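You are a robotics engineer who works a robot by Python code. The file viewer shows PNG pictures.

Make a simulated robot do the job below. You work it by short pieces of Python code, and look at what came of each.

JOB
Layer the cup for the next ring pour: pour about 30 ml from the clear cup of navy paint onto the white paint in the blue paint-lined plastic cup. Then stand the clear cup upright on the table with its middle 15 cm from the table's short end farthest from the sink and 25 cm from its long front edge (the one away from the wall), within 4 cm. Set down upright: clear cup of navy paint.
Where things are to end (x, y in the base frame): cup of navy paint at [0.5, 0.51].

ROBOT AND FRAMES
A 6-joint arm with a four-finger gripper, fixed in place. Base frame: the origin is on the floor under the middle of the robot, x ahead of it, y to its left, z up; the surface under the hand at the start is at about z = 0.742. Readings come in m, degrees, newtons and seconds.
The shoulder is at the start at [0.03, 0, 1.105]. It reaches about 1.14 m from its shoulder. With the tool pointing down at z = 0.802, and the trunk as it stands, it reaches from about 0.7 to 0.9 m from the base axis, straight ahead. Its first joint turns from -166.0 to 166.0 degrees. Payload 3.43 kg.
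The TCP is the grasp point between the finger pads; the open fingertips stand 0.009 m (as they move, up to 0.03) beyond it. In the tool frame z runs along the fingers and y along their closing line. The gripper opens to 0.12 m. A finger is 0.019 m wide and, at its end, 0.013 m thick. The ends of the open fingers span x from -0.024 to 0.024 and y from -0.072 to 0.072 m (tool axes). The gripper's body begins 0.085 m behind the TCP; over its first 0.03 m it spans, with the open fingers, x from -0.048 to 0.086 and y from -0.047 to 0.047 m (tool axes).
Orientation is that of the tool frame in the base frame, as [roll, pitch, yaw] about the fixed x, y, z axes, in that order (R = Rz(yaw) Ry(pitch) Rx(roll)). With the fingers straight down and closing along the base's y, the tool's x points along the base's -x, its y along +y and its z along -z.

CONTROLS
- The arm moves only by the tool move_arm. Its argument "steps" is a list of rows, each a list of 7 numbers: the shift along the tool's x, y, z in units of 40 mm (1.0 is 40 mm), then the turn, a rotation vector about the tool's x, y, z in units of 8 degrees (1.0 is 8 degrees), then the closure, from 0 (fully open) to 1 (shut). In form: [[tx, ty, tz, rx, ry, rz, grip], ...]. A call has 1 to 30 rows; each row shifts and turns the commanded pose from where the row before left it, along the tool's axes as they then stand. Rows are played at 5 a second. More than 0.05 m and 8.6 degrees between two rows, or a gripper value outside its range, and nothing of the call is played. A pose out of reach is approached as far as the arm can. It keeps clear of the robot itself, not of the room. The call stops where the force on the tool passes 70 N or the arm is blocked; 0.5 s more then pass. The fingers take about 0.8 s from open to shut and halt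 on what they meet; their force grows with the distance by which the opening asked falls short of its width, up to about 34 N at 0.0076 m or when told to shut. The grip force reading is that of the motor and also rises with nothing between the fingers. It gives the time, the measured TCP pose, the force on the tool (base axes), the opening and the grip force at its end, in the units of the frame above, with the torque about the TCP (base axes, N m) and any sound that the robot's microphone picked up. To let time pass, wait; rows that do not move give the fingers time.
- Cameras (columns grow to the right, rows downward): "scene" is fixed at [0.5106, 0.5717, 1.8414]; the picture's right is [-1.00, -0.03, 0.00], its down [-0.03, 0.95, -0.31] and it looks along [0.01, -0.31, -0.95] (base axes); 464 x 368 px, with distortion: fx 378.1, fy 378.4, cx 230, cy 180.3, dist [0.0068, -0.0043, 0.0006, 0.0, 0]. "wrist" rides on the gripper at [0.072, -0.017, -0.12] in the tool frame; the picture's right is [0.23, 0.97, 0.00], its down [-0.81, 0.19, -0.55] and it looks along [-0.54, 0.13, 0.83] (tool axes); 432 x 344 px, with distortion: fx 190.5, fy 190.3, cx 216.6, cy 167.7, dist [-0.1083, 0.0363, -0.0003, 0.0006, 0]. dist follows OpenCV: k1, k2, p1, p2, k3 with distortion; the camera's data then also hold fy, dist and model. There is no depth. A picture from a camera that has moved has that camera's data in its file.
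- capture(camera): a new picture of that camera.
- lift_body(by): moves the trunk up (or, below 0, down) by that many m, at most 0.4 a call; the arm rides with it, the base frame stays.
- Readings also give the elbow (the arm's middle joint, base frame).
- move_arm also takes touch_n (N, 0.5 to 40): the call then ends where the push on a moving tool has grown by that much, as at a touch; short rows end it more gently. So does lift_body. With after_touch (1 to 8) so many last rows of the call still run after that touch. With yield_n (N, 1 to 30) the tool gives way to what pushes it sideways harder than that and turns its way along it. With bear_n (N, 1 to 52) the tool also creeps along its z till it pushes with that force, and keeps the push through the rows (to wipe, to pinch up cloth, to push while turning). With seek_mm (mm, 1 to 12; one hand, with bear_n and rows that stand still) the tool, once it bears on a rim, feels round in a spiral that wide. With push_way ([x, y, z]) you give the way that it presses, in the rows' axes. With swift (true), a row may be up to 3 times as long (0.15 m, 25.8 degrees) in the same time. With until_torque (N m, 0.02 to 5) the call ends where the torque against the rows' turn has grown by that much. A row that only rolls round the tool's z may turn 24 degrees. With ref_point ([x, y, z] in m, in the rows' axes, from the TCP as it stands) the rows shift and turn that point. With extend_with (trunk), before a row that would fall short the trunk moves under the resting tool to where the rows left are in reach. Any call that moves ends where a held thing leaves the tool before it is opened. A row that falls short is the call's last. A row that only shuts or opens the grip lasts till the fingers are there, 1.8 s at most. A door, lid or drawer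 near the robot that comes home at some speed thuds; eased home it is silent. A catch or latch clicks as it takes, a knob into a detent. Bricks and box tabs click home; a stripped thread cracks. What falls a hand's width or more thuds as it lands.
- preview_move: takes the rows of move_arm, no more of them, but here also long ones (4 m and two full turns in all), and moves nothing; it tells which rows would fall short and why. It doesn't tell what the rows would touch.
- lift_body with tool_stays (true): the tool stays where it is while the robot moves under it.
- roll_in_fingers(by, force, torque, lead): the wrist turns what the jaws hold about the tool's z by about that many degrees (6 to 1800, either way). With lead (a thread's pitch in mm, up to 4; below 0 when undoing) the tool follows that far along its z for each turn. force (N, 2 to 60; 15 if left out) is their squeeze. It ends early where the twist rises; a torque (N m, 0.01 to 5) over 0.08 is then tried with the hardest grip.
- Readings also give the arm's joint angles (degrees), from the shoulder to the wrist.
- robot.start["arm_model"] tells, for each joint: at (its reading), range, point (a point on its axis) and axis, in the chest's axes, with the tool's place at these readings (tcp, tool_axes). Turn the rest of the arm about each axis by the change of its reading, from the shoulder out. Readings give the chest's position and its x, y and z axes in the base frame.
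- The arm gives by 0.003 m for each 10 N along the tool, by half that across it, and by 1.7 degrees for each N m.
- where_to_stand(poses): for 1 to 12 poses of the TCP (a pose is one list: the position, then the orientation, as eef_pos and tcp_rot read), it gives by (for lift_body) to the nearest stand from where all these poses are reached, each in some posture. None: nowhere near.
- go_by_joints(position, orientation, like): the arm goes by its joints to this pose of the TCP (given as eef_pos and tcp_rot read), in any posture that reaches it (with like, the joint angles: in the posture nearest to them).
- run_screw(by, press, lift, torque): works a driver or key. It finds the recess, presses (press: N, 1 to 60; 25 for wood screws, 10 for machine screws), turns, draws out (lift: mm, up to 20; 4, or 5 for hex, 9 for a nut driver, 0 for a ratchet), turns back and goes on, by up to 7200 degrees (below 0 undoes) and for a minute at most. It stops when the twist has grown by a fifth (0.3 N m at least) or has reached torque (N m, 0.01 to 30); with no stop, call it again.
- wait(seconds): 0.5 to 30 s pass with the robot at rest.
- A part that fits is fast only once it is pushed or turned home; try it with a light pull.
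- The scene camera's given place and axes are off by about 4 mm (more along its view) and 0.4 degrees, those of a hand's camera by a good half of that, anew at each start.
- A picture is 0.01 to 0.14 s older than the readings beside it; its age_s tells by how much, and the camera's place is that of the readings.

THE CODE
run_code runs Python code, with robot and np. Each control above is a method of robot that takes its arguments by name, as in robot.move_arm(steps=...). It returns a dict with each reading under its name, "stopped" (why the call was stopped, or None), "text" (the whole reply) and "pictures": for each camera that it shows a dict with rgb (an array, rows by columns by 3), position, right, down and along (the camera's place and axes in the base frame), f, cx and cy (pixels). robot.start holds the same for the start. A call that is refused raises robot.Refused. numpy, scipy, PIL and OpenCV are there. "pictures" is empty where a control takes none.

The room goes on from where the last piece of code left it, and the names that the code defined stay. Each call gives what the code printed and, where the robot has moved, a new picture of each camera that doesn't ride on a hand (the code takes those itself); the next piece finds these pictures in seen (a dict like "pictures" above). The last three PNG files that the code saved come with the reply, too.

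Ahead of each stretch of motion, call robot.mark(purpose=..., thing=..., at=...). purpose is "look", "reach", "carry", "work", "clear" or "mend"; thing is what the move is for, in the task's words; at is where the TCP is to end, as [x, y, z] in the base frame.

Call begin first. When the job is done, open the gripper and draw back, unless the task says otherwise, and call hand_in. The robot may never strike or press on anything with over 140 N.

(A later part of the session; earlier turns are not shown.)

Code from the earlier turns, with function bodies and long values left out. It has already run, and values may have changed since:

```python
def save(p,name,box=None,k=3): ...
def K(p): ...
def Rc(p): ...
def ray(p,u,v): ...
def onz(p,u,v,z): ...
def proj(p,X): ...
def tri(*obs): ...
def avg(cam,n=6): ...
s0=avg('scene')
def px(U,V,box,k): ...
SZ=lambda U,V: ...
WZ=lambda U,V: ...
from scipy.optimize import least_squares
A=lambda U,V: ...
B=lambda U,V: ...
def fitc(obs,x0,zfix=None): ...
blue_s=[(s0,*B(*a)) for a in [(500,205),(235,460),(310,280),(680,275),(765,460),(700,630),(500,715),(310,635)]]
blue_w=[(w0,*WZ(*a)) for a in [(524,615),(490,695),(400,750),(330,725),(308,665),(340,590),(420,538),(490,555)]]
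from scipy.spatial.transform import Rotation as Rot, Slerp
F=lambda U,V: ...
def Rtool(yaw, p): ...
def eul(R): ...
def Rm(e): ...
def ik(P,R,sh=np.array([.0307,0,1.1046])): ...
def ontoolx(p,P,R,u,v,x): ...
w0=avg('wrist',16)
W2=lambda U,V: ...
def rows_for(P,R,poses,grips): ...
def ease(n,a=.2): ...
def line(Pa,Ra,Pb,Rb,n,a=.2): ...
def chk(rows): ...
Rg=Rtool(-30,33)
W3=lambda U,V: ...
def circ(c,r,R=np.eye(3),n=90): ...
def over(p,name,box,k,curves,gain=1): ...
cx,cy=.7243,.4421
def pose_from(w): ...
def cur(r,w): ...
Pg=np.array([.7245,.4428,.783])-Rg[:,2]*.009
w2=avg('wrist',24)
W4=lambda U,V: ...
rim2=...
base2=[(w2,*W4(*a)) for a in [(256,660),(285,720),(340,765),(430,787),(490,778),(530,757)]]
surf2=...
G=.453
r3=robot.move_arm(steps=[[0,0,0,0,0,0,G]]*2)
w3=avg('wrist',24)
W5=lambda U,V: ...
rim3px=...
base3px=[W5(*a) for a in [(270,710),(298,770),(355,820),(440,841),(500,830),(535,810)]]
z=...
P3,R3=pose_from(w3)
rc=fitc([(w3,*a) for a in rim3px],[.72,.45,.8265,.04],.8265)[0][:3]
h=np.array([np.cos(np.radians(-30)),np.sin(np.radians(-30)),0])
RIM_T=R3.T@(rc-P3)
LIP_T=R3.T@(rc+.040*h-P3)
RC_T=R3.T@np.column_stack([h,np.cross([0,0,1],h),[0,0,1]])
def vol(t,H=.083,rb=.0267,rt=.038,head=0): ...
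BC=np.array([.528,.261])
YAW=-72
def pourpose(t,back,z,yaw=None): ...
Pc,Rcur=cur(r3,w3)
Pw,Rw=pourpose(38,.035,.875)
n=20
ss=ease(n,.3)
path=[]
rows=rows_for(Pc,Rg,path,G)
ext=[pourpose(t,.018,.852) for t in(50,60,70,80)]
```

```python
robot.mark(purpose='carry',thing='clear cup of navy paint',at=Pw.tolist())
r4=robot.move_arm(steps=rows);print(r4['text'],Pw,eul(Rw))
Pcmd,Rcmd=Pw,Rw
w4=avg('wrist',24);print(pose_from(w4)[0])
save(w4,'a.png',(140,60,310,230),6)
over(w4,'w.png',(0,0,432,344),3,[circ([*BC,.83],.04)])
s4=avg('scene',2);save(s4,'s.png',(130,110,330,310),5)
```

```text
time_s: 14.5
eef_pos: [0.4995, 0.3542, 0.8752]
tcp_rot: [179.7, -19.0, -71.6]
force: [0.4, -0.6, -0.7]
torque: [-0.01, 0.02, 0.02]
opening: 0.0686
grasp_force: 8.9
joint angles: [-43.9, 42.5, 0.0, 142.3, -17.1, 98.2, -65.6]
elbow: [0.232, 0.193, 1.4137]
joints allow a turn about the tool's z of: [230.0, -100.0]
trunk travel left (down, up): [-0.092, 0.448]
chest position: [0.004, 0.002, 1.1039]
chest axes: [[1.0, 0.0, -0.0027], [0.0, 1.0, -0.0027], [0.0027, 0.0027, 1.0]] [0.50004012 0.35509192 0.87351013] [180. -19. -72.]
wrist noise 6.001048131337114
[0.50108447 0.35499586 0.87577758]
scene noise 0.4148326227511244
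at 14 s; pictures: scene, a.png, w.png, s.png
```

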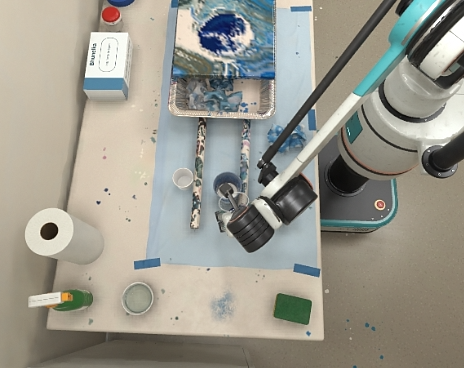

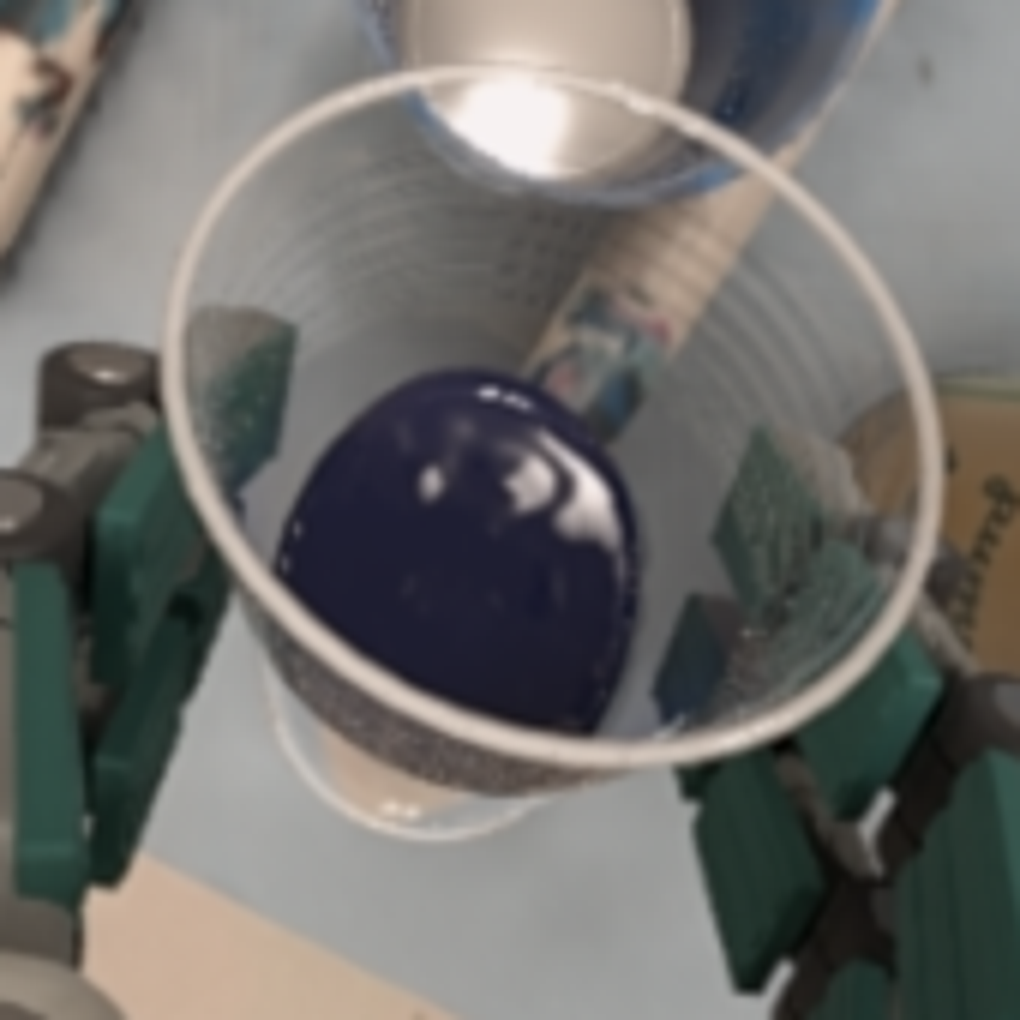

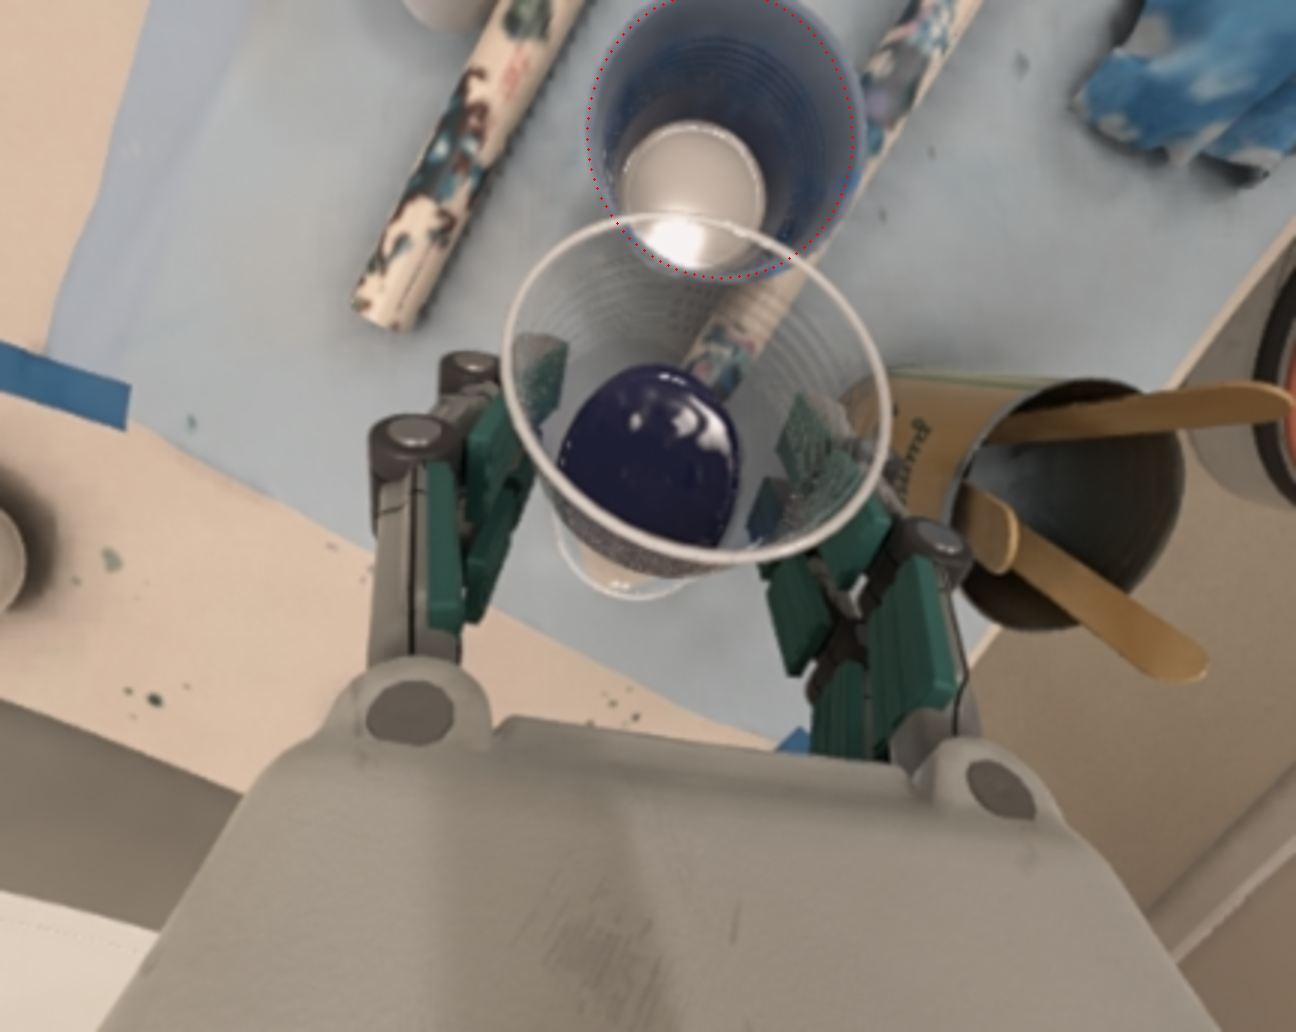

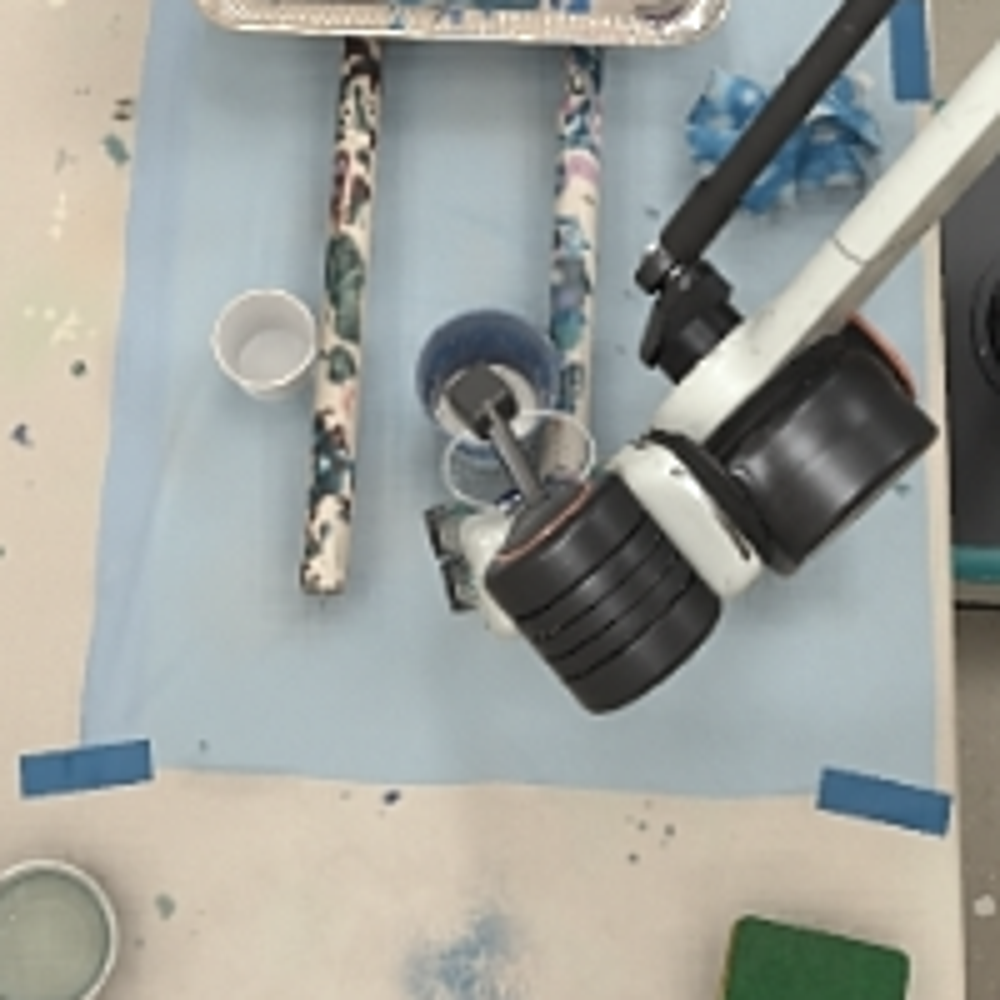

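```python
w4=avg('wrist',24);print(pose_from(w4)[0])
save(w4,'b.png',(190,0,295,105),10)
H=.083;rb=.0267;rt=.038
def cupframe(w):
    P,R=pose_from(w); Rcup=R@RC_T; return P+R@RIM_T-Rcup[:,2]*H,Rcup
def volz(O,Rcup,zl):
    z=(np.arange(400)+.5)/400*H; r=rb+(rt-rb)*z/H; ct=Rcup[2,2]; st=max(np.sqrt(1-ct*ct),1e-4)
    c=np.clip((O[2]+z*ct-zl)/st/r,-1,1)
    return np.sum(r*r*(np.arccos(c)-c*np.sqrt(1-c*c)))*H/400*1e6
from scipy.optimize import brentq
def outline(w,V):
    O,Rcup=cupframe(w); zl=brentq(lambda z:volz(O,Rcup,z)-V,O[2]-.05,O[2]+.1)
    out=[];n=Rcup[2]
    for a in np.linspace(0,2*np.pi,150):
        e=n[0]*np.cos(a)+n[1]*np.sin(a); z=(zl-O[2]-rb*e)/(n[2]+(rt-rb)/H*e)
        if 0<=z<=H*1.1: r=rb+(rt-rb)*z/H; out.append(O+Rcup@[r*np.cos(a),r*np.sin(a),z])
    return np.array(out)
O,Rcup=cupframe(w4)
over(w4,'a.png',(140,60,310,230),6,[circ(O+Rcup[:,2]*H,.039,Rcup),circ(O,rb,Rcup),outline(w4,48),outline(w4,38)])
```

```text
wrist noise 4.4274039072144555
[0.50108447 0.35499586 0.87577758]
at 14 s; pictures: b.png, a.png
```

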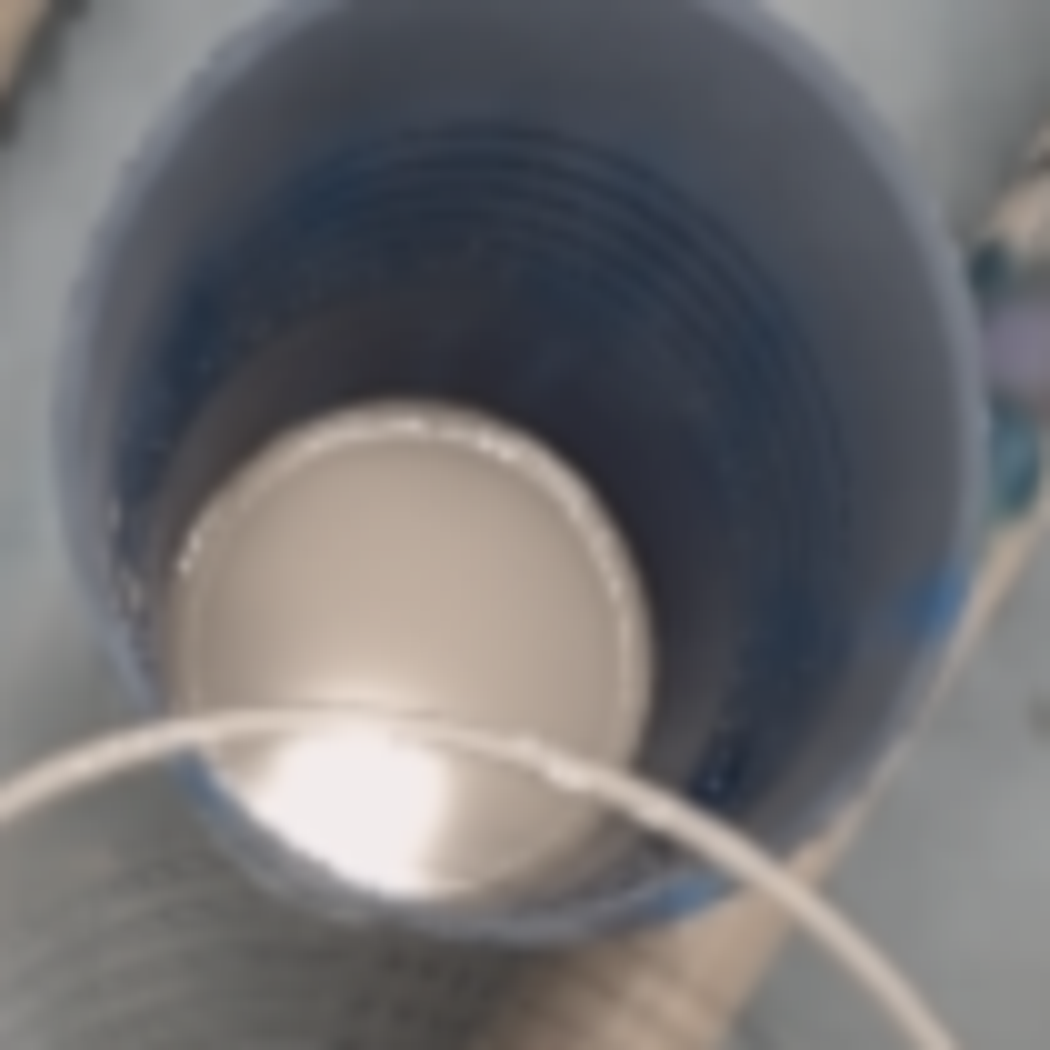

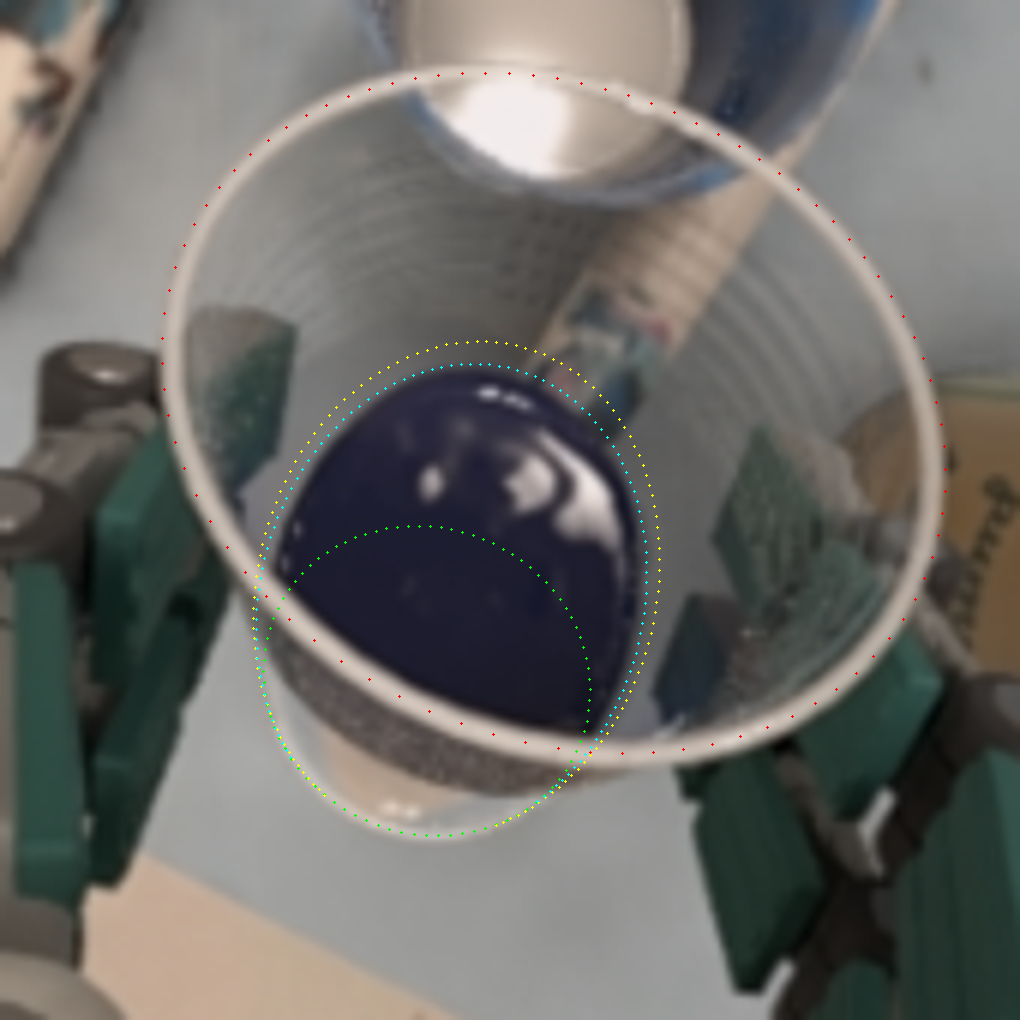

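```python
W6=lambda U,V:px(U,V,(190,0),10)
brim4=[(w4,*W6(*a)) for a in [(270,15),(150,150),(85,290),(66,420),(85,570),(130,690),(200,790),(310,885),(420,925),(540,935),(690,897),(830,795),(945,610),(975,450),(950,290),(880,145),(770,25)]]
for z in(.825,.83,.835,.84):print('rim',fitc(brim4,[.53,.26,z,.04],z),fitc(blue_s,[.53,.26,z,.04],z)[0],fitc(blue_w,[.53,.26,z,.04],z)[0])
print(fitc(brim4+blue_w,[.53,.26,.83,.04]),fitc(brim4+blue_w+blue_s,[.53,.26,.83,.04]))
bs4=[(w4,*W6(*a)) for a in [(165,630),(185,535),(250,455),(330,410),(410,398),(500,420),(580,480),(635,570),(656,670),(640,760),(580,845),(500,890)]]
for z in(.75,.755,.76,.765,.77,.775,.78):print('surf',fitc(bs4,[.53,.26,z,.03],z))
bs0=[(w0,*WZ(*a)) for a in [(403,575),(405,605),(385,643),(350,667),(325,672)]]
bss=[(s0,*B(*a)) for a in [(500,408),(380,455),(315,560),(620,455),(675,550)]]
print(fitc(bs4+bs0,[.53,.26,.77,.03]),fitc(bs4+bs0+bss,[.53,.26,.77,.03]))
for a,b in [((364,714),(191,421)),((903,75),(1021,64)),((874,173),(931,152)),((865,239),(883,215)),((401,1068),(154,699)),((923,817),(636,717))]:
    print(onz(s0,*SZ(*a),.742).round(4), onz(w4,*F(*b),.742).round(4))
```

```text
rim (array([0.527 , 0.2574, 0.825 , 0.0424]), np.float64(0.00037)) [0.5278 0.2598 0.825  0.0415] [0.5324 0.2718 0.825  0.0419]
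rim (array([0.527 , 0.2595, 0.83  , 0.0413]), np.float64(0.00036)) [0.5278 0.2613 0.83   0.0413] [0.5318 0.2685 0.83   0.0414]
rim (array([0.527 , 0.2615, 0.835 , 0.0402]), np.float64(0.00035)) [0.5277 0.2629 0.835  0.0411] [0.5311 0.2653 0.835  0.0409]
rim (array([0.527 , 0.2635, 0.84  , 0.0391]), np.float64(0.00034)) [0.5276 0.2644 0.84   0.0409] [0.5305 0.262  0.84   0.0404]
(array([0.5282, 0.2627, 0.8389, 0.0397]), np.float64(0.00138)) (array([0.528 , 0.2629, 0.8383, 0.0401]), np.float64(0.00139))
surf (array([0.5268, 0.2569, 0.75  , 0.032 ]), np.float64(0.00047))
surf (array([0.5268, 0.2583, 0.755 , 0.0314]), np.float64(0.00046))
surf (array([0.5268, 0.2598, 0.76  , 0.0308]), np.float64(0.00045))
surf (array([0.5268, 0.2612, 0.765 , 0.0301]), np.float64(0.00045))
surf (array([0.5268, 0.2627, 0.77  , 0.0295]), np.float64(0.00044))
surf (array([0.5268, 0.2641, 0.775 , 0.0289]), np.float64(0.00043))
surf (array([0.5268, 0.2656, 0.78  , 0.0283]), np.float64(0.00042))
(array([0.5278, 0.2636, 0.7732, 0.0293]), np.float64(0.00148)) (array([0.528 , 0.2639, 0.7729, 0.0293]), np.float64(0.00138))
[0.6854 0.4594 0.742 ] [0.681  0.4576 0.742 ]
[0.4305 0.1237 0.742 ] [0.4305 0.1222 0.742 ]
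[0.4451 0.1784 0.742 ] [0.4447 0.1764 0.742 ]
[0.4493 0.2141 0.742 ] [0.4483 0.2121 0.742 ]
[0.6559 0.617  0.742 ] [0.6502 0.6133 0.742 ]
[0.4187 0.4989 0.742 ] [0.4151 0.4942 0.742 ]
at 14 s; pictures: none, as the robot has not moved
```

```python
OFF=np.array([.528,.261])-np.array([.527,.262])
BC=np.array([.527,.262])
n=15;t=(np.arange(n)+1)/n; ss=1-(1-t)**1.8
path=[]
for s in ss:
    u=min(1,s/.85); path.append(pourpose(38+31*s,.035+(.012-.035)*u,.875+(.854-.875)*s))
rows=rows_for(Pcmd,Rcmd,path,G);chk(rows)
robot.mark(purpose='work',thing='clear cup of navy paint',at=path[-1][0].tolist())
r5=robot.move_arm(steps=rows);print(r5['text'],path[-1][0],eul(path[-1][1]))
Pcmd,Rcmd=path[-1];tilt=69
w5=avg('wrist',3)
save(w5,'a.png',(140,0,310,220),5)
```

```text
15 rows; max step mm 3.6 deg 3.62
time_s: 17.6
eef_pos: [0.5087, 0.3286, 0.8852]
tcp_rot: [179.7, 11.9, -71.9]
force: [-0.3, 0.0, 0.0]
torque: [0.0, 0.0, 0.03]
opening: 0.0686
grasp_force: 8.7
joint angles: [-29.4, 36.2, 0.0, 145.0, 11.7, 87.8, -79.0]
elbow: [0.2431, 0.123, 1.4416]
joints allow a turn about the tool's z of: [250.0, -90.0]
trunk travel left (down, up): [-0.092, 0.448]
chest position: [0.0031, 0.0022, 1.1045]
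chest axes: [[1.0, 0.0, -0.0029], [0.0, 1.0, -0.002], [0.0029, 0.002, 1.0]] [0.50869667 0.32637213 0.88523565] [180.  12. -72.]
wrist noise 5.758701177038071
at 19 s; pictures: scene, a.png
```

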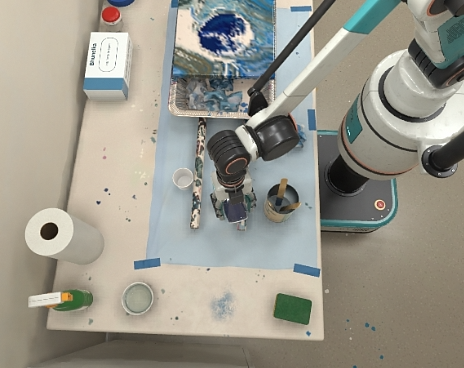

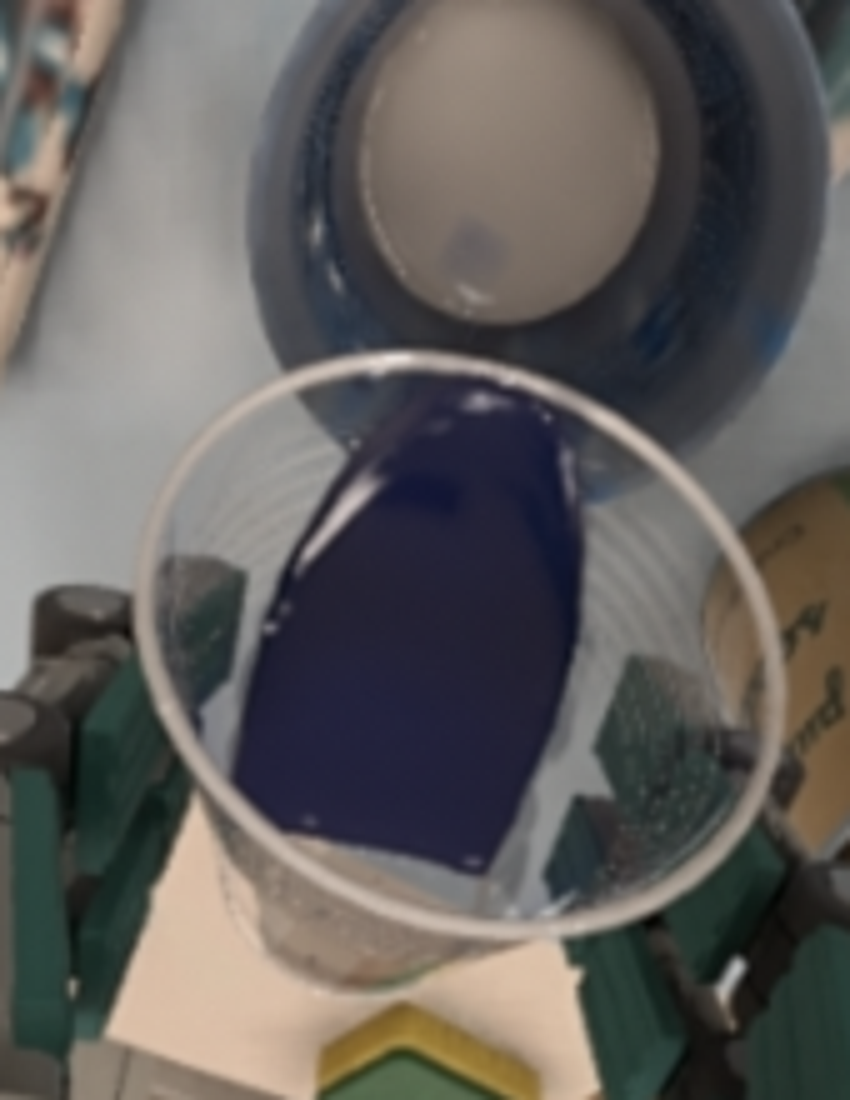

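```python
def backvol(w,pts):
    O,Rcup=cupframe(w);n=Rcup[:,2];o=np.array(w['position']);res=[]
    for u,v in pts:
        d=ray(w,u,v);X=o+d*((O-o)@n)/(d@n)
        lip=O+Rcup@[rt,0,H]
        res.append((round(volz(O,Rcup,X[2]),1),'head mm',round((X[2]-lip[2])*1e3,1),(Rcup.T@(X-O)*1e3).round(1)))
    return res
W7=lambda U,V:px(U,V,(140,0),5)
print(backvol(w5,[W7(300,835),W7(390,852),W7(485,877)]))
print('tilt',np.degrees(np.arccos(cupframe(w5)[1][2,2])))
w6=robot.capture(camera='wrist')['pictures']['wrist']
over(w6,'a.png',(140,0,310,220),5,[circ([*BC,.836],.04),circ([*BC,.768],.0298),outline(w6,48),outline(w6,38)],1.4)
```

```text
[(np.float64(40.7), 'head mm', np.float64(2.6), array([ 3. , 12.1, -0. ])), (np.float64(40.5), 'head mm', np.float64(2.5), array([ 3. , -5.7, -0. ])), (np.float64(46.4), 'head mm', np.float64(3.9), array([  1.6, -25.2,  -0. ]))]
tilt 68.76102471136292
at 23 s; pictures: a.png
```

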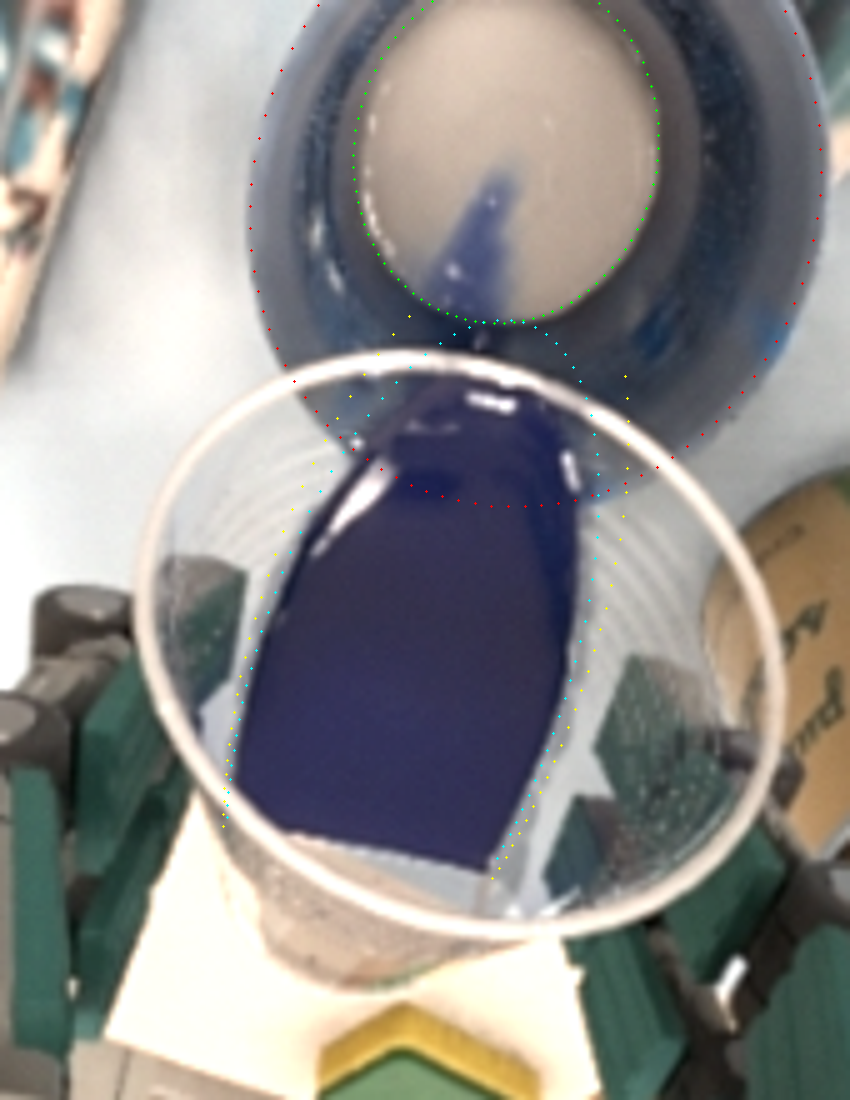

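```python
H=.0813;rb=.0269
def edge(w):
    g=w['rgb'].astype(float)[:,:,1];out=[]
    for u in range(206,226):
        col=g[135:180,u];dark=np.median(col[:8]);i=np.argmax(col>dark+35)
        hi=col[i+2:i+4].mean();th=(dark+hi)/2;j=np.argmax(col>th)
        out.append((u,135+j-1+(th-col[j-1])/(col[j]-col[j-1])))
    return np.array(out)
def remain(w,t):
    # camera and cup are both fixed in the tool: work in the cup frame
    P,R=pose_from(w);O,Rcup=cupframe(w);n=Rcup[:,2];o=np.array(w['position']);xs=[]
    for u,v in edge(w):
        d=ray(w,u,v);X=o+d*((O-o)@n)/(d@n);xs.append((Rcup.T@(X-O))[0])
    x=np.median(xs);Rt=Rot.from_euler('y',t,degrees=True).as_matrix()
    return round(volz(np.zeros(3),Rt,(Rt@[x,0,0])[2]),1),round(x*1e3,2),round(((Rt@[x,0,0])[2]-(Rt@[rt,0,H])[2])*1e3,1)
print(remain(w5,68.9),remain(w6,68.9))
path=[pourpose(69+6*s,.012-.003*s,.854-.002*s) for s in ease(8,.25)]
rows=rows_for(Pcmd,Rcmd,path,G)
robot.mark(purpose='work',thing='clear cup of navy paint',at=path[-1][0].tolist())
r6=robot.move_arm(steps=rows);print(r6['time_s'],r6['tcp_rot'],r6['force'])
Pcmd,Rcmd=path[-1];tilt=75
log=[]
for i in range(5):
    w=robot.capture(camera='wrist')['pictures']['wrist'];log.append(w);print(remain(w,tilt-.1))
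over(w,'a.png',(140,0,310,220),5,[circ([*BC,.836],.04),circ([*BC,.768],.0298),circ([*BC,.7783],.0312)],1.4)
```

```text
(np.float64(45.6), np.float64(2.14), np.float64(4.2)) (np.float64(44.8), np.float64(2.32), np.float64(4.0))
24.9 [-179.9, 17.8, -71.7] [1.1, 0.0, -1.1]
(np.float64(41.6), np.float64(7.64), np.float64(8.1))
(np.float64(41.4), np.float64(7.68), np.float64(8.1))
(np.float64(40.4), np.float64(7.93), np.float64(7.8))
(np.float64(34.8), np.float64(9.28), np.float64(6.5))
(np.float64(35.9), np.float64(9.02), np.float64(6.8))
at 27 s; pictures: scene, a.png
```

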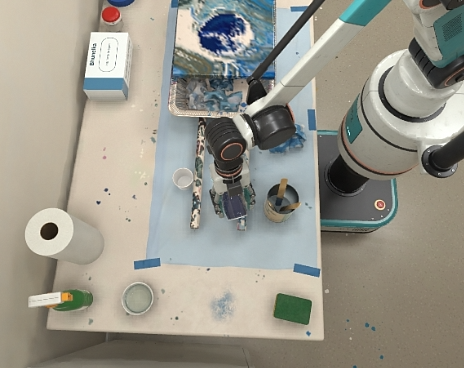

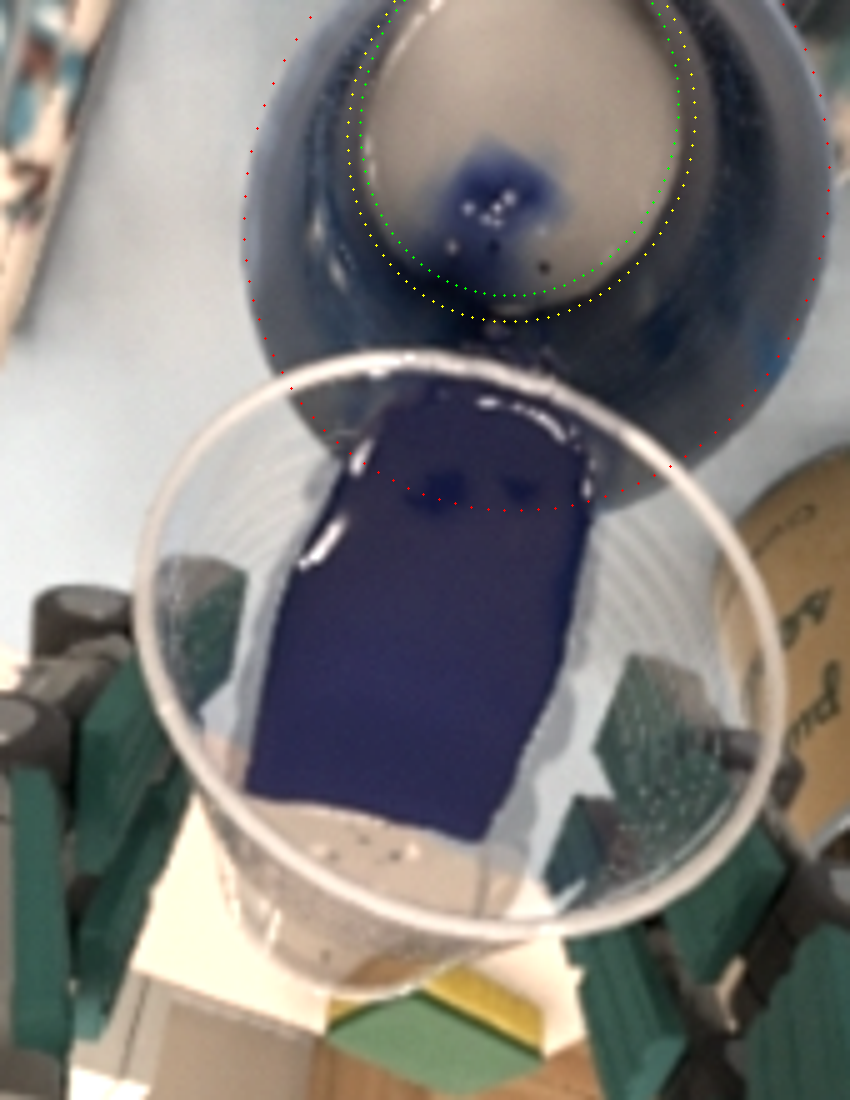

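```python
from scipy.ndimage import map_coordinates, gaussian_filter1d
def whiteedge(w,z=.772):
    g=w['rgb'].astype(float)[:,:,0];pts=[]
    rs=np.linspace(.024,.039,61)
    for a in np.linspace(0,2*np.pi,60,endpoint=False):
        uv=proj(w,np.c_[BC[0]+rs*np.cos(a),BC[1]+rs*np.sin(a),z+0*rs])
        if uv[:,1].min()<1: continue
        v=map_coordinates(g,[uv[:,1],uv[:,0]],order=1);hi=np.median(v[:10]);lo=np.median(v[-10:])
        if hi-lo<25: continue
        th=(hi+lo)/2;j=len(v)-1-np.argmax(v[::-1]>th)
        if j>=len(v)-1: continue
        f=(v[j]-th)/(v[j]-v[j+1]);pts.append(uv[j]+f*(uv[j+1]-uv[j]))
    return pts
def blevel(w):
    pts=whiteedge(w)
    if len(pts)<12: return None
    D=np.array([ray(w,*p) for p in pts]);o=np.array(w['position'])
    def f(q):
        X=o+D*((q[2]-o[2])/D[:,2])[:,None];return np.linalg.norm(X[:,:2]-q[:2],axis=1)-(.0298+.135*(q[2]-.768))
    q=least_squares(f,[*BC,.77],loss='soft_l1',f_scale=.0004).x
    return q.round(4),len(pts)
w=robot.capture(camera='wrist')['pictures']['wrist'];log.append(w)
for x in [w4,w5,w6]+log: print(blevel(x))
print(remain(w,tilt-.1))
over(w,'a.png',(140,0,310,220),5,[circ([*BC,.836],.04),circ([*BC,.768],.0298),circ([*BC,.7783],.0312)],1.4)
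```

```text
(array([0.5264, 0.2602, 0.7636]), 57)
(array([0.5263, 0.2622, 0.7668]), 35)
(array([0.5259, 0.2625, 0.7662]), 34)
(array([0.5258, 0.2627, 0.7691]), 33)
(array([0.5255, 0.2631, 0.7679]), 31)
(array([0.5257, 0.2631, 0.7692]), 29)
(array([0.5259, 0.2625, 0.77  ]), 31)
(array([0.5255, 0.2632, 0.7697]), 29)
(array([0.5255, 0.2635, 0.771 ]), 20)
(np.float64(31.3), np.float64(10.16), np.float64(5.7))
at 31 s; pictures: a.png
```

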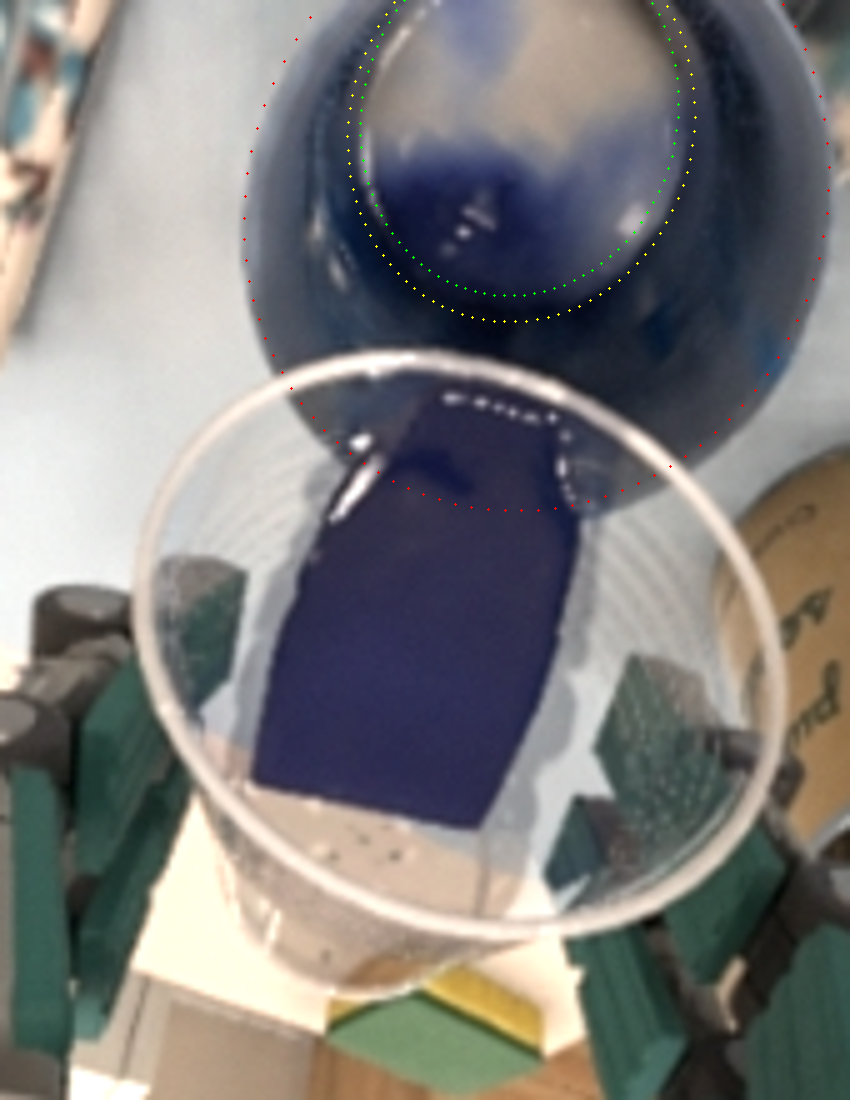

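```python
path=[pourpose(75+5*s,.009,.852-.001*s) for s in ease(8,.25)]
rows=rows_for(Pcmd,Rcmd,path,G)
Pcmd,Rcmd=path[-1];tilt=80
pathb=[pourpose(80-40*s,.009+.003*s,.851+.025*s**1.3) for s in ease(10,.2)]
rowsb=rows_for(Pcmd,Rcmd,pathb,G);chk(rowsb)
robot.mark(purpose='work',thing='clear cup of navy paint',at=path[-1][0].tolist())
r7=robot.move_arm(steps=rows);print(r7['time_s'],r7['tcp_rot'],r7['force'])
log2=[];vs=[];done=False
for i in range(30):
    w=robot.capture(camera='wrist')['pictures']['wrist'];log2.append(w)
    v=remain(w,tilt-.1)[0];vs.append(float(v))
    if len(vs)>=2 and np.mean(vs[-2:])<=17.0: done=True;break
if done:
    robot.mark(purpose='work',thing='clear cup of navy paint',at=pathb[-1][0].tolist())
    r8=robot.move_arm(steps=rowsb);Pcmd,Rcmd=pathb[-1];tilt=40;print(r8['text'])
    w8=avg('wrist',2)
    over(w8,'b.png',(140,0,310,220),5,[circ([*BC,.836],.04),circ([*BC,.768],.0298),circ([*BC,.7783],.0312),outline(w8,14)],1.4)
print(done,vs)
for x in log2[::3]+[w]: print(blevel(x))
over(w,'a.png',(140,0,310,220),5,[circ([*BC,.836],.04),circ([*BC,.768],.0298),circ([*BC,.7783],.0312)],1.4)
```

```text
10 rows; max step mm 4.0 deg 5.0
32.9 [179.9, 22.9, -71.7] [-0.6, 0.5, 0.0]
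False [29.7, 29.5, 28.4, 26.8, 25.4, 24.6, 24.2, 23.9, 24.0, 24.2, 23.6, 20.4, 20.1, 20.2, 20.1, 20.1, 20.0, 20.0, 20.0, 20.0, 20.0, 19.9, 19.9, 19.7, 19.6, 19.9, 19.4, 19.6, 19.1, 19.4]
(array([0.5264, 0.265 , 0.7684]), 17)
(array([0.5359, 0.2605, 0.7934]), 12)
(array([0.529 , 0.2604, 0.7763]), 16)
(array([0.5372, 0.261 , 0.7939]), 16)
(array([0.5333, 0.2632, 0.7862]), 16)
(array([0.5433, 0.2584, 0.8068]), 17)
(array([0.5328, 0.2635, 0.7852]), 17)
(array([0.5244, 0.2662, 0.7688]), 15)
(array([0.5244, 0.2657, 0.7691]), 18)
(array([0.5266, 0.2623, 0.773 ]), 19)
(array([0.5243, 0.2652, 0.7729]), 16)
at 43 s; pictures: scene, a.png
```

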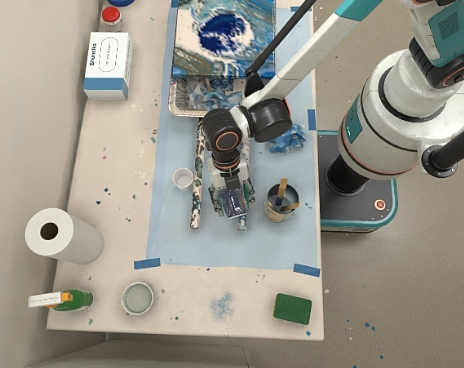

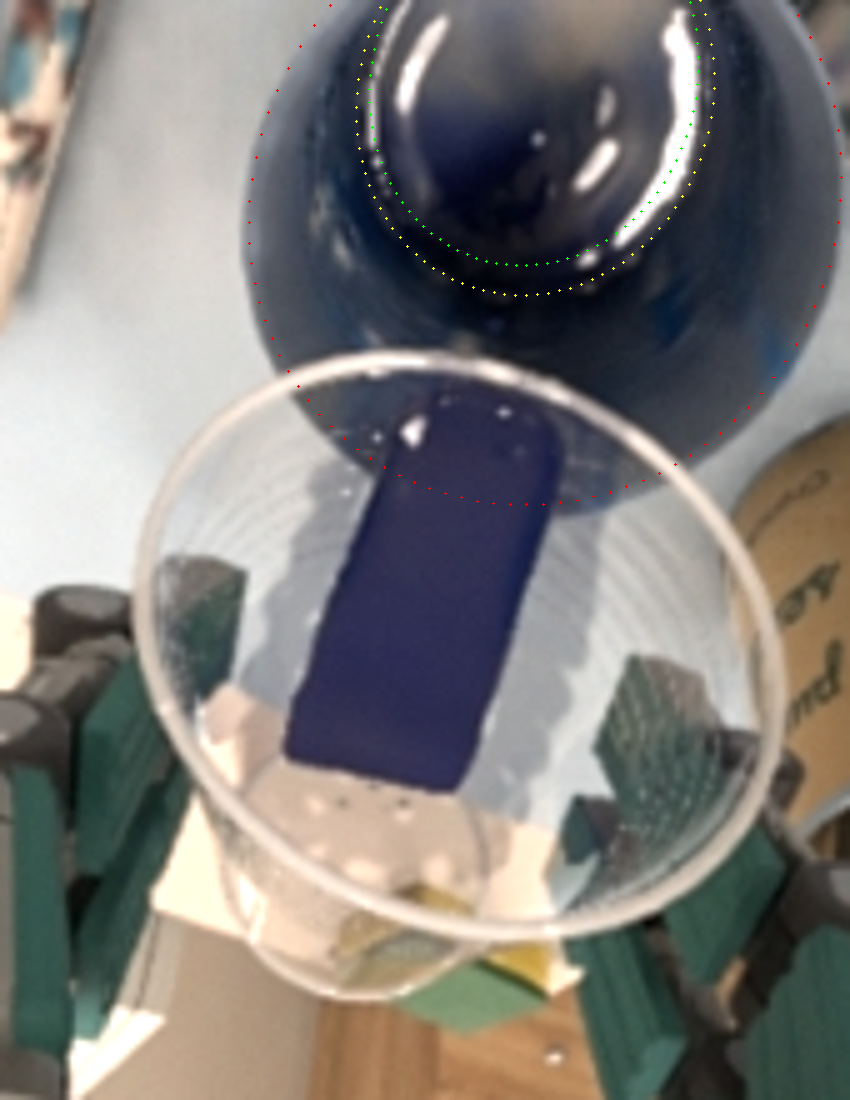

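```python
w7=avg('wrist',6);print(remain(w7,79.9))
def gam(p,g=.6): q=dict(p);q['rgb']=(255*np.clip((p['rgb']-10.)/130,0,1)**g).astype(np.uint8);return q
over(gam(w7),'b.png',(180,0,315,110),8,[circ([*BC,.836],.04,n=40),circ([*BC,.7665],.0296,n=40),circ([*BC,.777],.031,n=40)])
over(gam(w5),'c.png',(180,0,315,110),8,[circ([*BC,.836],.04,n=40),circ([*BC,.7665],.0296,n=40),circ([*BC,.777],.031,n=40)])
over(w7,'a.png',(170,60,280,180),8,[outline(w7,8),outline(w7,14),outline(w7,19)],1.3)
```

```text
wrist noise 6.876283353747281
(np.float64(15.5), np.float64(18.23), np.float64(5.2))
at 48 s; pictures: b.png, c.png, a.png
```

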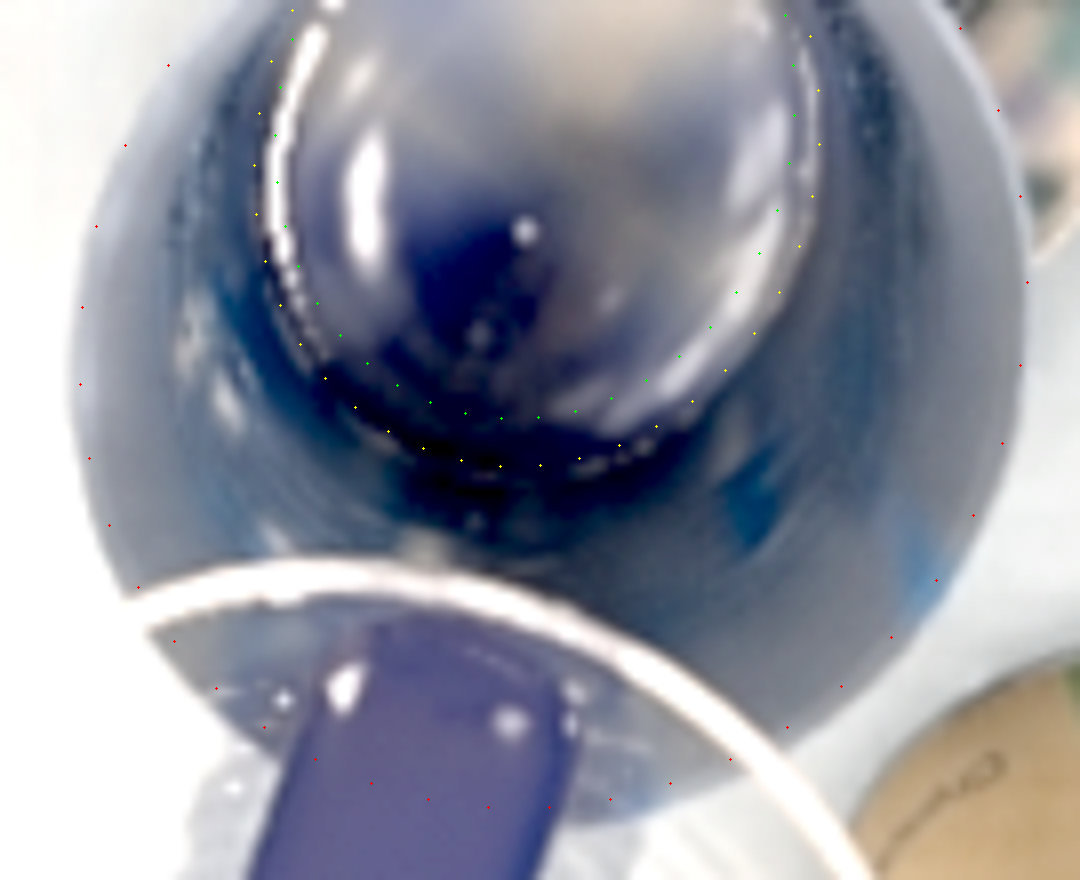

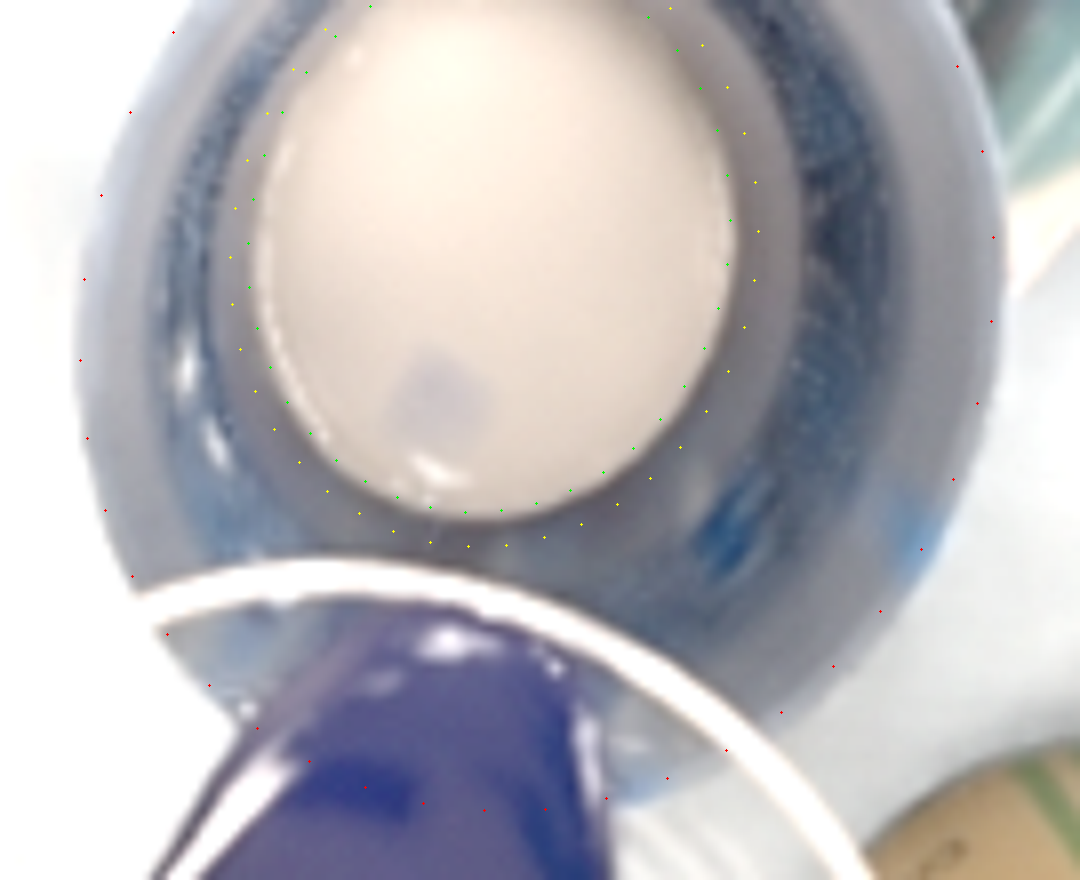

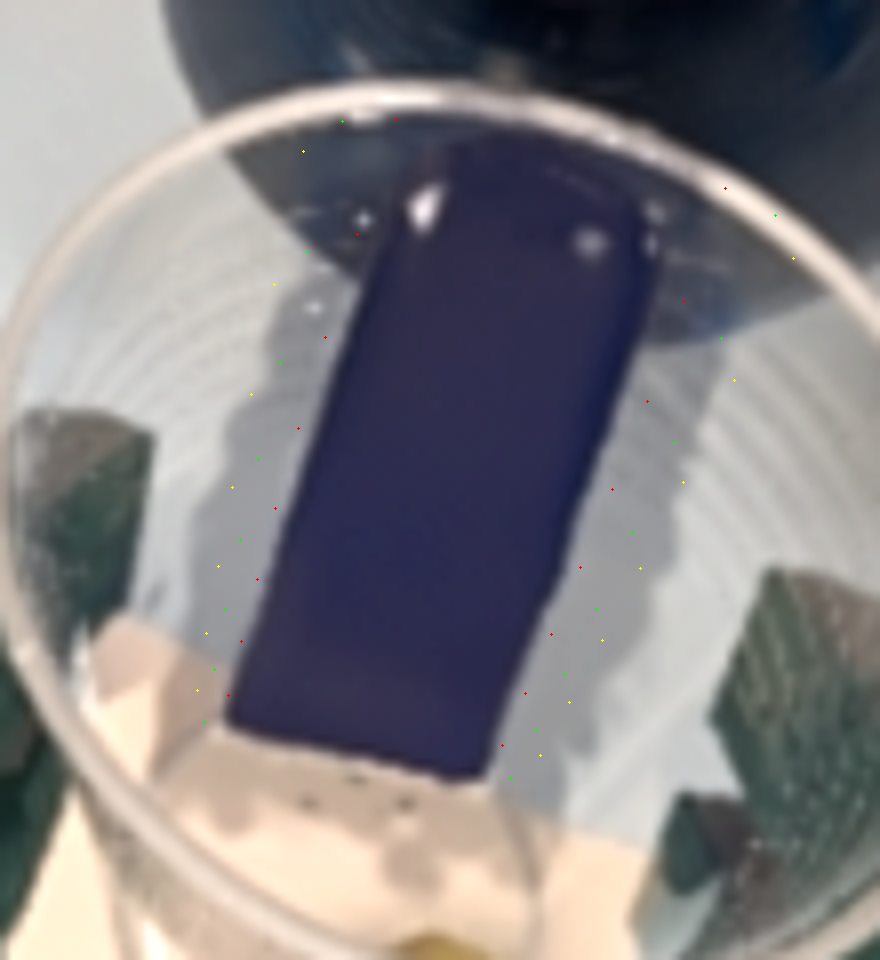

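```python
robot.mark(purpose='work',thing='clear cup of navy paint',at=pathb[-1][0].tolist())
r8=robot.move_arm(steps=rowsb);Pcmd,Rcmd=pathb[-1];tilt=40;print(r8['text'])
w8=avg('wrist',4)
over(gam(w8,.8),'b.png',(140,0,310,220),5,[circ([*BC,.836],.04),circ([*BC,.7665],.0296),circ([*BC,.777],.031),outline(w8,14)])
save(w8,'w.png')
```

```text
time_s: 50.8
eef_pos: [0.5057, 0.334, 0.8768]
tcp_rot: [179.9, -17.0, -71.9]
force: [-0.2, 0.6, -0.6]
torque: [-0.03, -0.02, 0.0]
opening: 0.0686
grasp_force: 8.1
joint angles: [-41.4, 40.9, 0.0, 143.1, -15.6, 96.5, -67.6]
elbow: [0.2342, 0.1798, 1.4184]
joints allow a turn about the tool's z of: [240.0, -100.0]
trunk travel left (down, up): [-0.092, 0.448]
chest position: [0.0023, 0.0033, 1.1045]
chest axes: [[1.0, 0.0, -0.0027], [0.0, 1.0, -0.0027], [0.0027, 0.0027, 1.0]]
wrist noise 5.615151564901294
at 52 s; pictures: scene, b.png, w.png
```

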